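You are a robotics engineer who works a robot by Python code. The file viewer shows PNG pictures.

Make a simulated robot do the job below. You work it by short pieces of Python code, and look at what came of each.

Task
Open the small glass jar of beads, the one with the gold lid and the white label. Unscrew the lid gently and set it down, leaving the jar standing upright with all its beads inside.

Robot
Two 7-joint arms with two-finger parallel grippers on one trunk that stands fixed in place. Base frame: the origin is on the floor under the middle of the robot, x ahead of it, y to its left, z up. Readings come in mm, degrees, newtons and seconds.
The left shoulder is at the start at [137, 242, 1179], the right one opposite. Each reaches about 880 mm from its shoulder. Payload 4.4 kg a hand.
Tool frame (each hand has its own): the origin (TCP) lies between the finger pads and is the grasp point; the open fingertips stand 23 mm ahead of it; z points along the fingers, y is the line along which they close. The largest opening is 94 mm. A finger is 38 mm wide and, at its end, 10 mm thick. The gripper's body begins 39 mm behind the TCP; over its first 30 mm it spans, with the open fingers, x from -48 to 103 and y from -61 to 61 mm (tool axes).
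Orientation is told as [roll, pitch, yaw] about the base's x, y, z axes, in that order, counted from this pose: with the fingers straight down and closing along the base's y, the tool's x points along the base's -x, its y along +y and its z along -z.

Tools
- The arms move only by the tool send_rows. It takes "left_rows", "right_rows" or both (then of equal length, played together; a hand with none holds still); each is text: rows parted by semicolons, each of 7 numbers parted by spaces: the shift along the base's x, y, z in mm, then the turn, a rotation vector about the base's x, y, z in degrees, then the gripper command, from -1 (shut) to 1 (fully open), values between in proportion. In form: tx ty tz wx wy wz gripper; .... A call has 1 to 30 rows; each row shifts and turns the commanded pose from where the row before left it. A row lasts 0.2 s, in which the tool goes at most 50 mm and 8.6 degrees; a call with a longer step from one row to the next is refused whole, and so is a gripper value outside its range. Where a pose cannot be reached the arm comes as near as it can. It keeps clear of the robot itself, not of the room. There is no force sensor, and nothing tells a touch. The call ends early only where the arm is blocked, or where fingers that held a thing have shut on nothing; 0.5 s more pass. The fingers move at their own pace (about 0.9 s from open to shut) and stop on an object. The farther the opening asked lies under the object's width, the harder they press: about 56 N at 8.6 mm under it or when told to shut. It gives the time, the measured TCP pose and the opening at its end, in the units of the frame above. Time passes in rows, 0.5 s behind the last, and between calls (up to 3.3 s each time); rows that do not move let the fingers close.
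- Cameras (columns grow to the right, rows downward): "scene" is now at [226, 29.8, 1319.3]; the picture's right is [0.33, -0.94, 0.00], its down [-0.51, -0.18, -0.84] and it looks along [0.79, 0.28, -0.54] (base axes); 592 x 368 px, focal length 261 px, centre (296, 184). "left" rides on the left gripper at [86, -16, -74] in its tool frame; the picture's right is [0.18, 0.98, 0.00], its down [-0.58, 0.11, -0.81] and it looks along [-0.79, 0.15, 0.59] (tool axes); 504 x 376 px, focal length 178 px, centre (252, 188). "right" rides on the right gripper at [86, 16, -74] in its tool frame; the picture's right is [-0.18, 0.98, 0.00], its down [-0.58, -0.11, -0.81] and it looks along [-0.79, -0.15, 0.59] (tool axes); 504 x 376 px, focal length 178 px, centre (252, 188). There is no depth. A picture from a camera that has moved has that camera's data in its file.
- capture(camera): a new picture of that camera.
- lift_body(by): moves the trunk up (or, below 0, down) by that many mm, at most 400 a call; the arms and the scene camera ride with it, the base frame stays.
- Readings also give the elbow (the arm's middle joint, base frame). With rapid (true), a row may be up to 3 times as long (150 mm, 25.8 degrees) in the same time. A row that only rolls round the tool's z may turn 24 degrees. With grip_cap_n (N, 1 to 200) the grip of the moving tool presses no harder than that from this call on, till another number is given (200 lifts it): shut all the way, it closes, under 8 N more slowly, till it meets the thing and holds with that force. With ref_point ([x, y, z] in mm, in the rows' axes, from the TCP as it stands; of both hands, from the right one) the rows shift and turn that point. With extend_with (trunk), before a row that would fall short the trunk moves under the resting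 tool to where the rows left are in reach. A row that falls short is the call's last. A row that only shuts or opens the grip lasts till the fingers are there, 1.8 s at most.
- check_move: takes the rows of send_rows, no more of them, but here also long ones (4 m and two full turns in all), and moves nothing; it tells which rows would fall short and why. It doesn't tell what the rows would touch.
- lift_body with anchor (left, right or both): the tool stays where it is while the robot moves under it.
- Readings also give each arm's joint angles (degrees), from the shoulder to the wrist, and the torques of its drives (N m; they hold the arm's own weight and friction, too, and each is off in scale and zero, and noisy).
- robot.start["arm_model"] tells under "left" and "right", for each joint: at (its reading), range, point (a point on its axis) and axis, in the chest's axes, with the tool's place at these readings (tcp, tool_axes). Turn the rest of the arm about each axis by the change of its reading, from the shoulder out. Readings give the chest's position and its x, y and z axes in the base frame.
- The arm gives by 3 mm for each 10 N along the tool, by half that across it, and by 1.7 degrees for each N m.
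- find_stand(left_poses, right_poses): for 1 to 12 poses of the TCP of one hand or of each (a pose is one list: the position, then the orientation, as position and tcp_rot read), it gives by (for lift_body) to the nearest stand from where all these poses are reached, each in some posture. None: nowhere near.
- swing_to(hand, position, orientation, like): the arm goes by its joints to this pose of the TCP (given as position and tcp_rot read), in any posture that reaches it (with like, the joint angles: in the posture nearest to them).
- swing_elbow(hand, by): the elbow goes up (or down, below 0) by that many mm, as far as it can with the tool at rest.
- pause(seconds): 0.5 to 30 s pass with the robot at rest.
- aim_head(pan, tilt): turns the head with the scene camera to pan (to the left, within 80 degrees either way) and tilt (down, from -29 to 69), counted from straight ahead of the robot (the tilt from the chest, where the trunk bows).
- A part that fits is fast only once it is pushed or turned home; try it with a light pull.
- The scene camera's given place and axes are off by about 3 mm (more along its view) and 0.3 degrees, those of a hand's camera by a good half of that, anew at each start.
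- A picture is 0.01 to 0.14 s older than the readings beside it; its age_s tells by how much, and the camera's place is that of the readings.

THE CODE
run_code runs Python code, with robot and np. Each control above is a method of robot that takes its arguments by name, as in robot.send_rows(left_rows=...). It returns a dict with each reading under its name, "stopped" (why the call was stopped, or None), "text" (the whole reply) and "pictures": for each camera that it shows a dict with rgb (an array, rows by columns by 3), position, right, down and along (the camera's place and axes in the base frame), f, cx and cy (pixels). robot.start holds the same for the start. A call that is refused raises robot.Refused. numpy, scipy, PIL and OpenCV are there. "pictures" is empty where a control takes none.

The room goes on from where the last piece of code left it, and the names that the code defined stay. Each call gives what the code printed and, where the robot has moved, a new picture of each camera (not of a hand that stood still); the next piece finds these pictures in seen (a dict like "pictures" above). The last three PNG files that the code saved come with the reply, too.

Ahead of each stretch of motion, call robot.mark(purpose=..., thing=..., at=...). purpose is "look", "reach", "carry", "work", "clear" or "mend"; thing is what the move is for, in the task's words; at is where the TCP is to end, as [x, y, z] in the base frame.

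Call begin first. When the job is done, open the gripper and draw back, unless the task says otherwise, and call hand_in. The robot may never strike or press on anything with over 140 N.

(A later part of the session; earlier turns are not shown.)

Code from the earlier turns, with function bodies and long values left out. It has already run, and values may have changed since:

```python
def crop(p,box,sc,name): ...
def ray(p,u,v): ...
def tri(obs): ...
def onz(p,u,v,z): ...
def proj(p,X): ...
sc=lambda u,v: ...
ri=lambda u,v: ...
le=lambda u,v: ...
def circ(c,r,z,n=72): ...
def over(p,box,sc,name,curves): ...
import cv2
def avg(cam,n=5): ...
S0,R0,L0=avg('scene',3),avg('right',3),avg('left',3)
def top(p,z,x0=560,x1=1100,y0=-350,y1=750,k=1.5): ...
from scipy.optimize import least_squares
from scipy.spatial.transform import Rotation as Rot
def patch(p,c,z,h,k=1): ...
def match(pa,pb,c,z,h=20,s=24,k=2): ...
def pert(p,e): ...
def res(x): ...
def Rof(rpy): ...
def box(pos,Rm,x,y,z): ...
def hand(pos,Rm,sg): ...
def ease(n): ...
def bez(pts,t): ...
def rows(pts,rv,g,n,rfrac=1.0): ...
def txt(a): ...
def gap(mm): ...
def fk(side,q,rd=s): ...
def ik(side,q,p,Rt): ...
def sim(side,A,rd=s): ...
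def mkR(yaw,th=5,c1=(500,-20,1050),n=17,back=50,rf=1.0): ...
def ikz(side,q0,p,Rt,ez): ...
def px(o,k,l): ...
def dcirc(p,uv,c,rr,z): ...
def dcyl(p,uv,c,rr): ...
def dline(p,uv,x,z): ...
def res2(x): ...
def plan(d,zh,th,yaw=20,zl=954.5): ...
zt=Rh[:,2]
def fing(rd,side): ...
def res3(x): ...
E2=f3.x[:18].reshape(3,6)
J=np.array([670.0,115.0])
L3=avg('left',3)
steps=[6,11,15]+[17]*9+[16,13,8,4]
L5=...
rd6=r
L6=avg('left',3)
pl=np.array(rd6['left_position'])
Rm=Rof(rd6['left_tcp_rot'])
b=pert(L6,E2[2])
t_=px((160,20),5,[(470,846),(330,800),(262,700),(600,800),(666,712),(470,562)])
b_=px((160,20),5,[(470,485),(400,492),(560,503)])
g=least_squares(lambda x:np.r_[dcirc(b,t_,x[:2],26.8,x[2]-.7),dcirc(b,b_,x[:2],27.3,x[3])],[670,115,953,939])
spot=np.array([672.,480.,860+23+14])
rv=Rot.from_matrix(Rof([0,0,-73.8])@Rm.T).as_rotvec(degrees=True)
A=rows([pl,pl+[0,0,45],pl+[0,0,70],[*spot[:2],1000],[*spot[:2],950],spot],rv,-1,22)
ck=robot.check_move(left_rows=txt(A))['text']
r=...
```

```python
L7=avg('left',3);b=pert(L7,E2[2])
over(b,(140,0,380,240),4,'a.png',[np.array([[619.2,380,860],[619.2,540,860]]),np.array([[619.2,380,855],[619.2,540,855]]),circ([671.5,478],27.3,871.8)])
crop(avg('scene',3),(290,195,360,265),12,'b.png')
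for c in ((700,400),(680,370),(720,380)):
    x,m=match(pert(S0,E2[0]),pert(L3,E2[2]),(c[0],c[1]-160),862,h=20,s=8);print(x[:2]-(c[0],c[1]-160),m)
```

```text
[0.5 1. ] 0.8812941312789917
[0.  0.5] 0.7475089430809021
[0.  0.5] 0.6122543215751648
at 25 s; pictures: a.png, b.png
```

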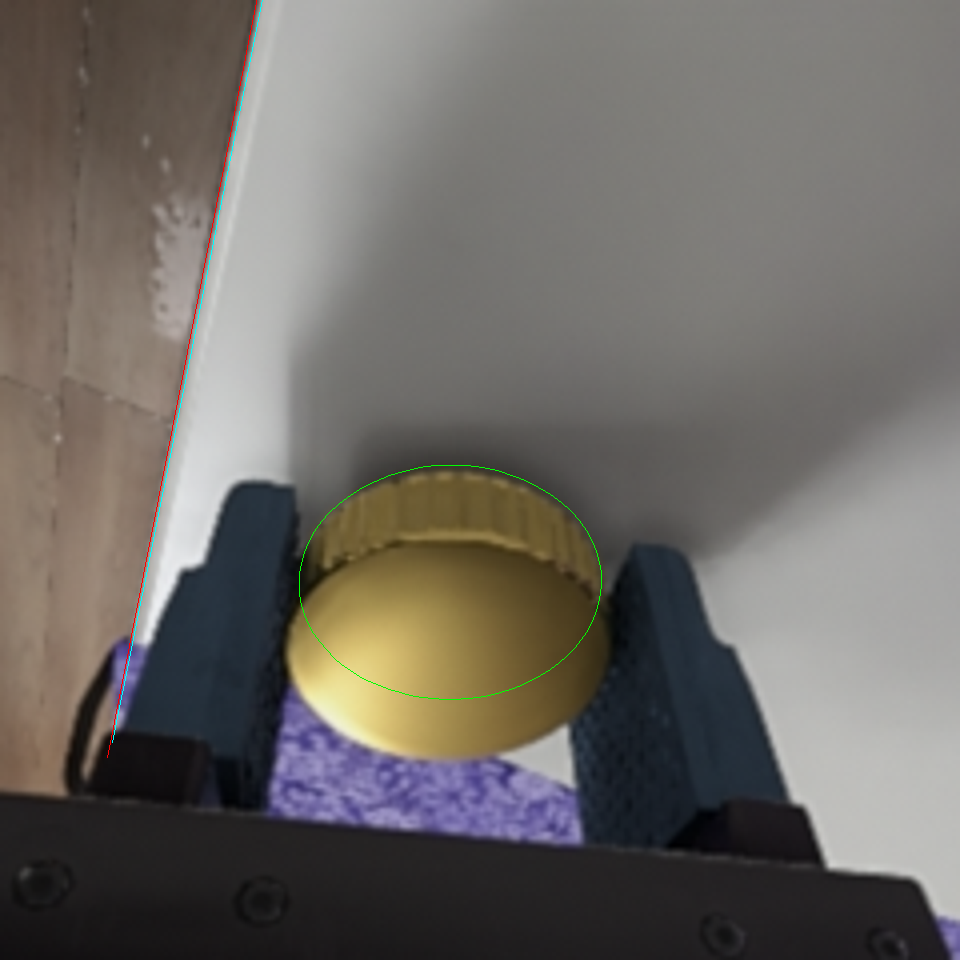

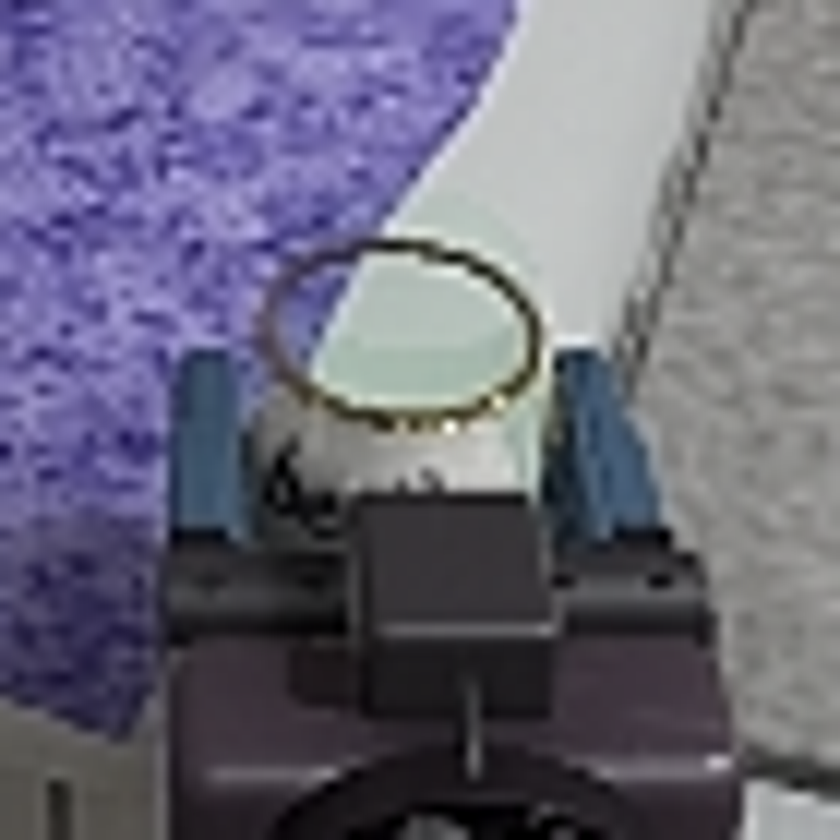

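```python
robot.mark(purpose='carry',thing='gold lid',at=[674.,479.,883.])
A=[[dx,0,-dz,0,0,0,-1] for dx,dz in ((1,3),(1.5,4),(.5,3),(0,2),(0,1.2),(0,.8))]
r=robot.send_rows(left_rows=txt(A));print(r['text']);rd8=r
crop(avg('left',3),(140,0,380,240),4,'a.png');crop(avg('scene',3),(160,170,230,240),12,'b.png')
```

```text
time: 26.8
left_position: [674.1, 478.6, 884.0]
left_tcp_rot: [0.0, 0.2, -74.2]
left_finger_gap: 52.8
left_joint angles: [54.0, 68.2, -39.8, 77.2, -104.1, 85.1, 122.4]
left_joint torques: [20.9, 15.03, 9.21, 2.24, -0.06, -0.13, -0.06]
left_elbow: [335.5, 544.4, 1083.7]
right_position: [658.7, 110.4, 897.3]
right_tcp_rot: [6.6, -88.9, 13.5]
right_finger_gap: 61.4
right_joint angles: [74.7, 22.9, -85.2, 91.4, -33.4, -68.5, 105.4]
right_joint torques: [23.61, 0.63, 9.2, 5.98, -0.81, -0.13, -0.29]
right_elbow: [467.1, -273.1, 1004.0]
left joints allow a turn about the tool's z of: [290.0, -50.0]
trunk travel left (down, up): [-186.0, 202.0]
chest position: [97.4, -0.4, 1178.1]
chest axes: [[0.9666, 0.0, -0.2561], [0.0, 1.0, 0.0], [0.2561, 0.0, 0.9666]]
head pan, tilt: [19.6, 32.6]
at 27 s; pictures: scene, left, a.png, b.png
```

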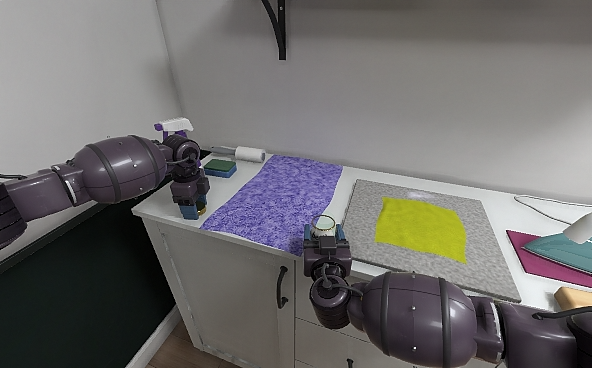

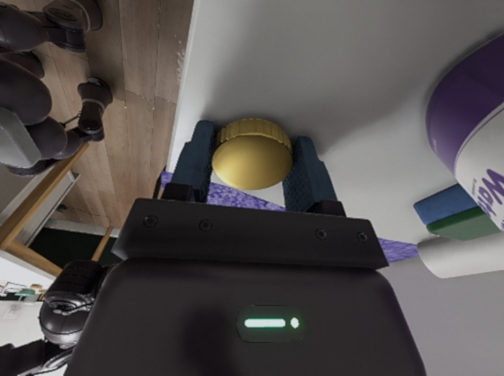

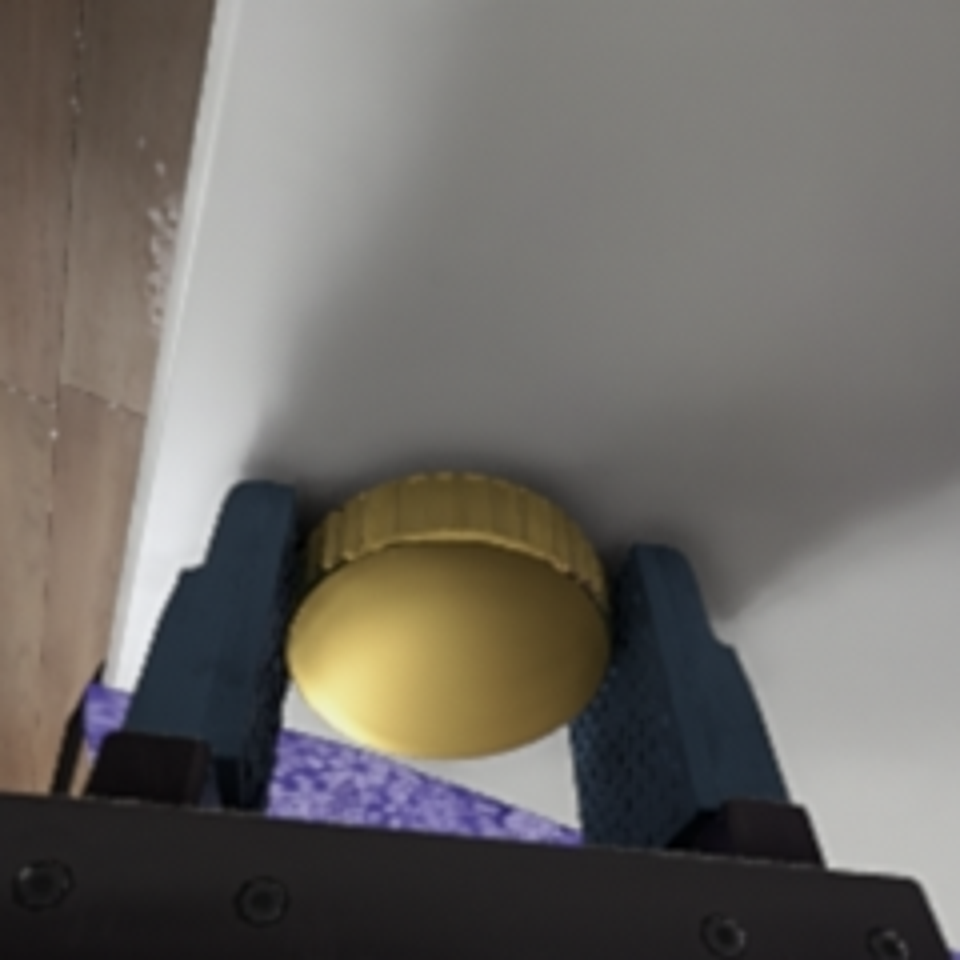

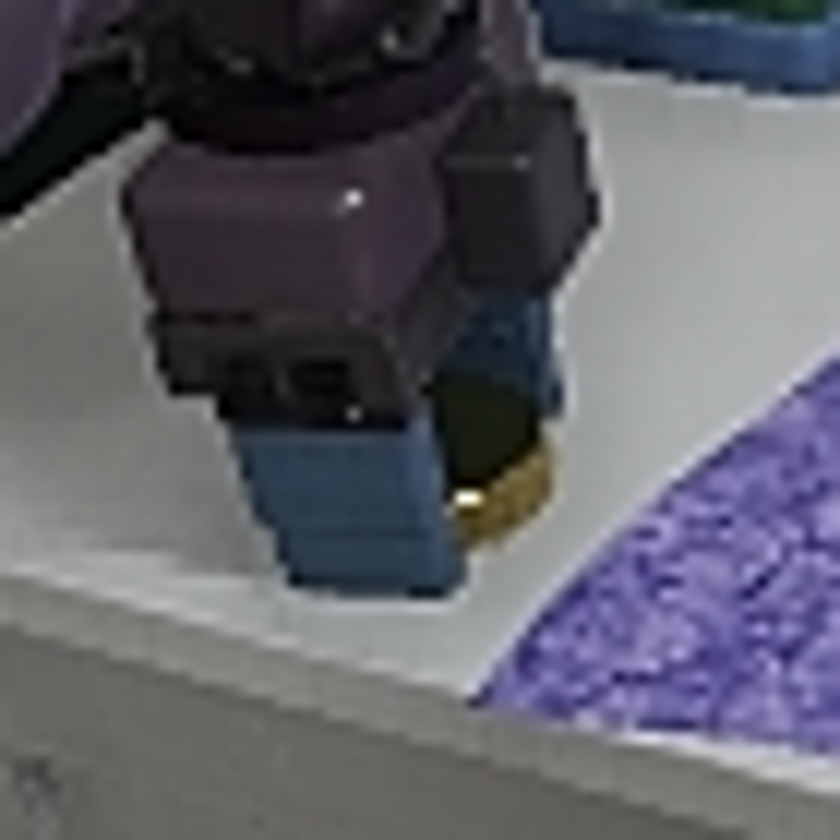

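```python
pl=np.array(rd8['left_position'])+[0,0,-1];pr=np.array(rd8['right_position'])
el=np.array([600,450,1020.]);er=pr-zt*125+[0,0,20]
LL=np.vstack([[0,0,-1,0,0,0,-1],[0,0,0,0,0,0,gap(74)],rows([pl,pl+[0,0,80],el],[0,0,0],gap(74),10)])
RR=np.vstack([[0,0,0,0,0,0,-1],[0,0,0,0,0,0,gap(84)],rows([pr,pr-zt*70,er],[0,0,0],(gap(84),1),10)])
LL[5:,6]=1
ck=robot.check_move(left_rows=txt(LL),right_rows=txt(RR))['text'];print(ck)
if 'every row' in ck:
    robot.mark(purpose='clear',thing='gold lid and jar of beads',at=[float(v) for v in el])
    r=robot.send_rows(left_rows=txt(LL),right_rows=txt(RR));print(r['text']);rd9=r
    S9=avg('scene',3);crop(S9,(130,110,400,280),5,'a.png');crop(avg('right',3),(180,10,330,160),6,'b.png')
```

```text
every row is in reach
time: 30.1
left_position: [599.0, 448.9, 1017.9]
left_tcp_rot: [0.0, 0.1, -74.1]
left_finger_gap: 94.1
left_joint angles: [51.7, 83.7, -31.7, 100.7, -92.3, 93.3, 134.7]
left_joint torques: [18.55, 15.65, 10.34, 0.68, 0.13, 0.07, -0.04]
left_elbow: [279.9, 586.5, 1162.3]
right_position: [540.1, 67.9, 919.6]
right_tcp_rot: [5.9, -88.6, 14.3]
right_finger_gap: 93.6
right_joint angles: [69.7, 29.2, -88.5, 115.3, -36.9, -84.2, 97.6]
right_joint torques: [21.4, 0.42, 8.22, 7.61, -0.85, -0.06, -0.4]
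right_elbow: [449.3, -323.4, 985.7]
left joints allow a turn about the tool's z of: [300.0, -40.0]
right joints allow a turn about the tool's z of: [130.0, -190.0]
trunk travel left (down, up): [-186.0, 202.0]
chest position: [97.3, -0.4, 1178.5]
chest axes: [[0.9669, 0.0, -0.2551], [0.0, 1.0, 0.0], [0.2551, 0.0, 0.9669]]
head pan, tilt: [19.6, 32.6]
at 30 s; pictures: scene, right, left, a.png, b.png
```

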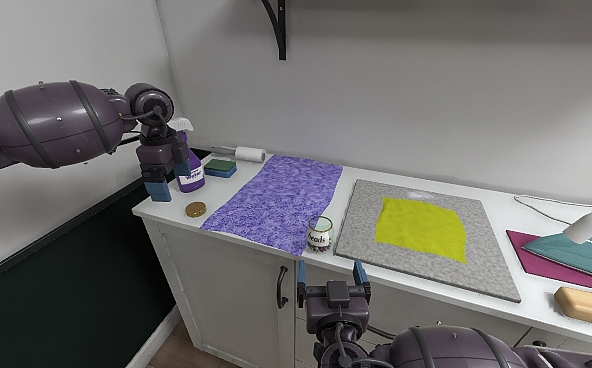

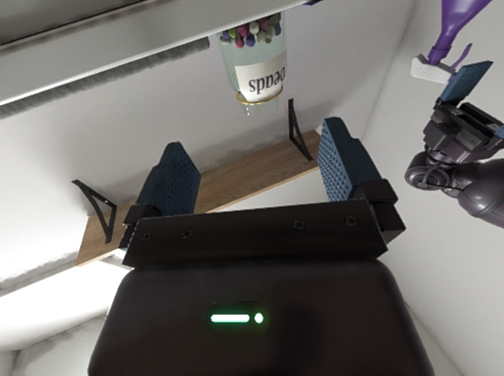

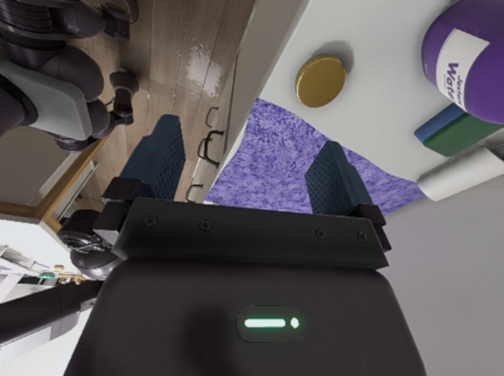

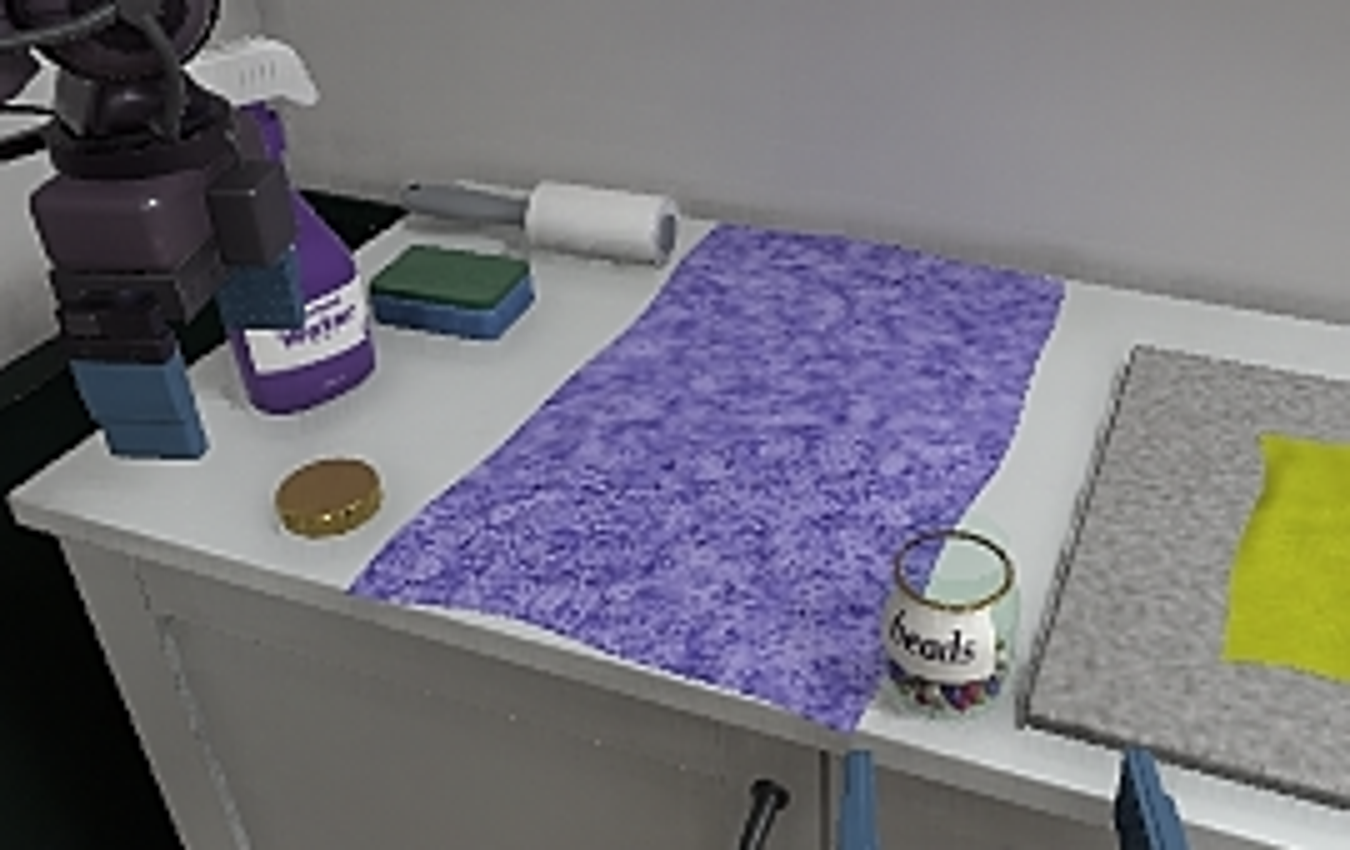

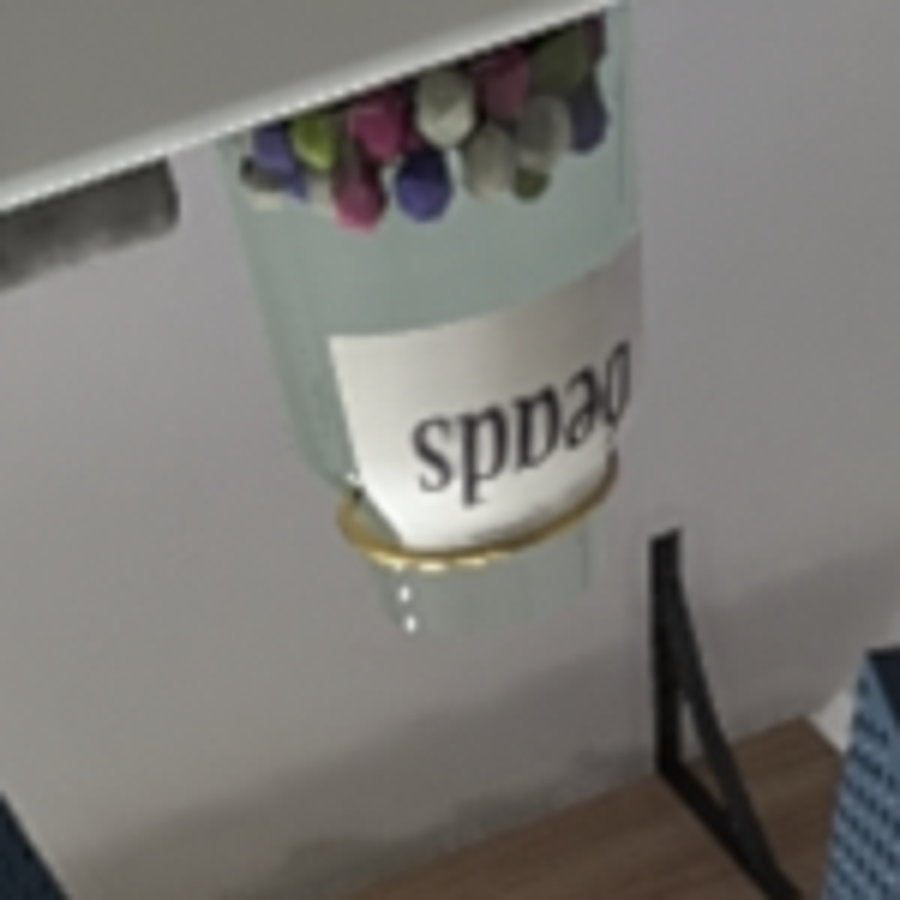

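```python
Sa=avg('scene',3);Ra=avg('right',3)
a=pert(Sa,E2[0]);b=pert(Ra,E2[1])
c=onz(a,130+954/5,110+570/5,929);print('ring centre',c,'shift',c[:2]-J)
cv=[circ(c,27,929),circ(c,31.5,905),circ(c,31.5,875),circ(c,30,860)]
over(a,(285,195,355,265),12,'a.png',cv);over(b,(180,0,330,150),6,'b.png',cv)
g=lambda p:np.array(p['rgb'],np.float32).mean(2)[10:120,205:300]
print('drift px',cv2.phaseCorrelate(g(rd9['pictures']['right']) if 'right' in rd9['pictures'] else g(seen['right']),g(Ra)))
```

```text
ring centre [663.25 120.4  929.  ] shift [-6.75  5.4 ]
drift px ((-0.011139273467733801, 0.004060021323788021), 1.0034755451811685)
at 30 s; pictures: a.png, b.png
```

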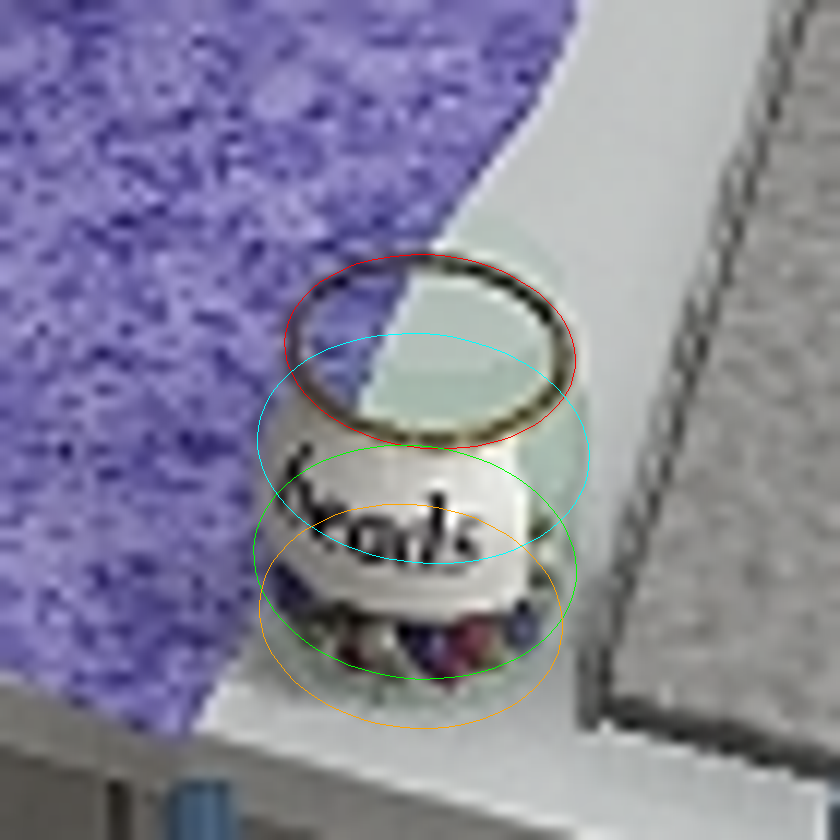

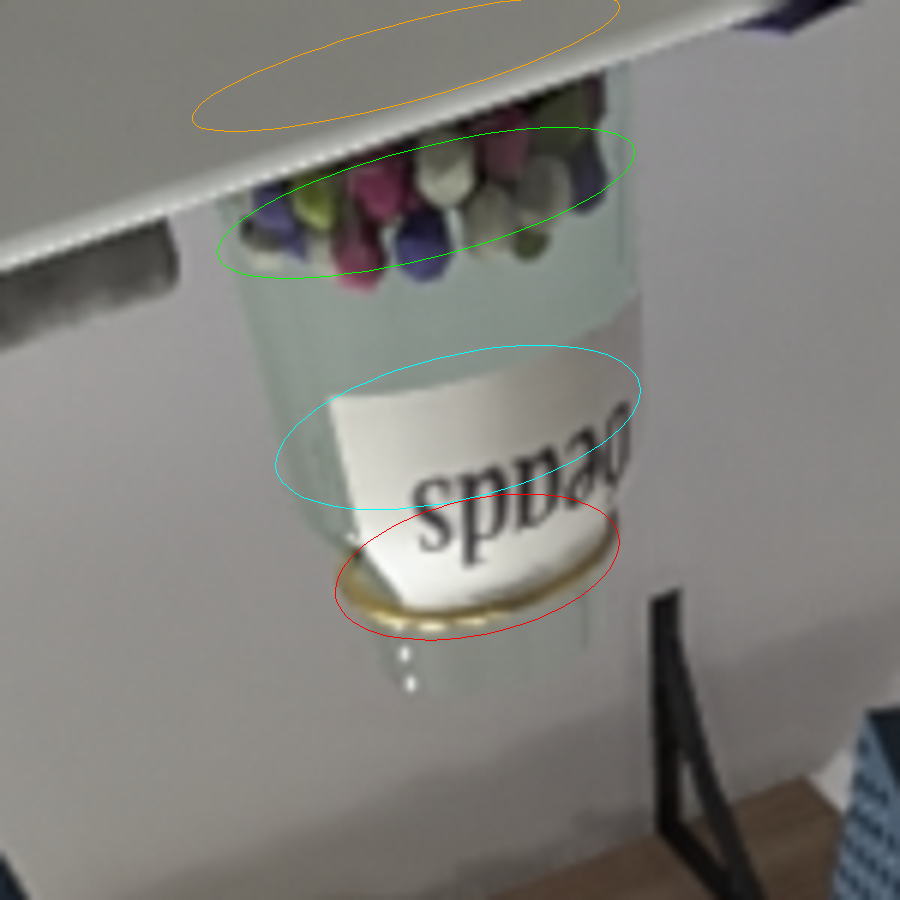

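Request:
hand_in()

```text
Handed in.
```

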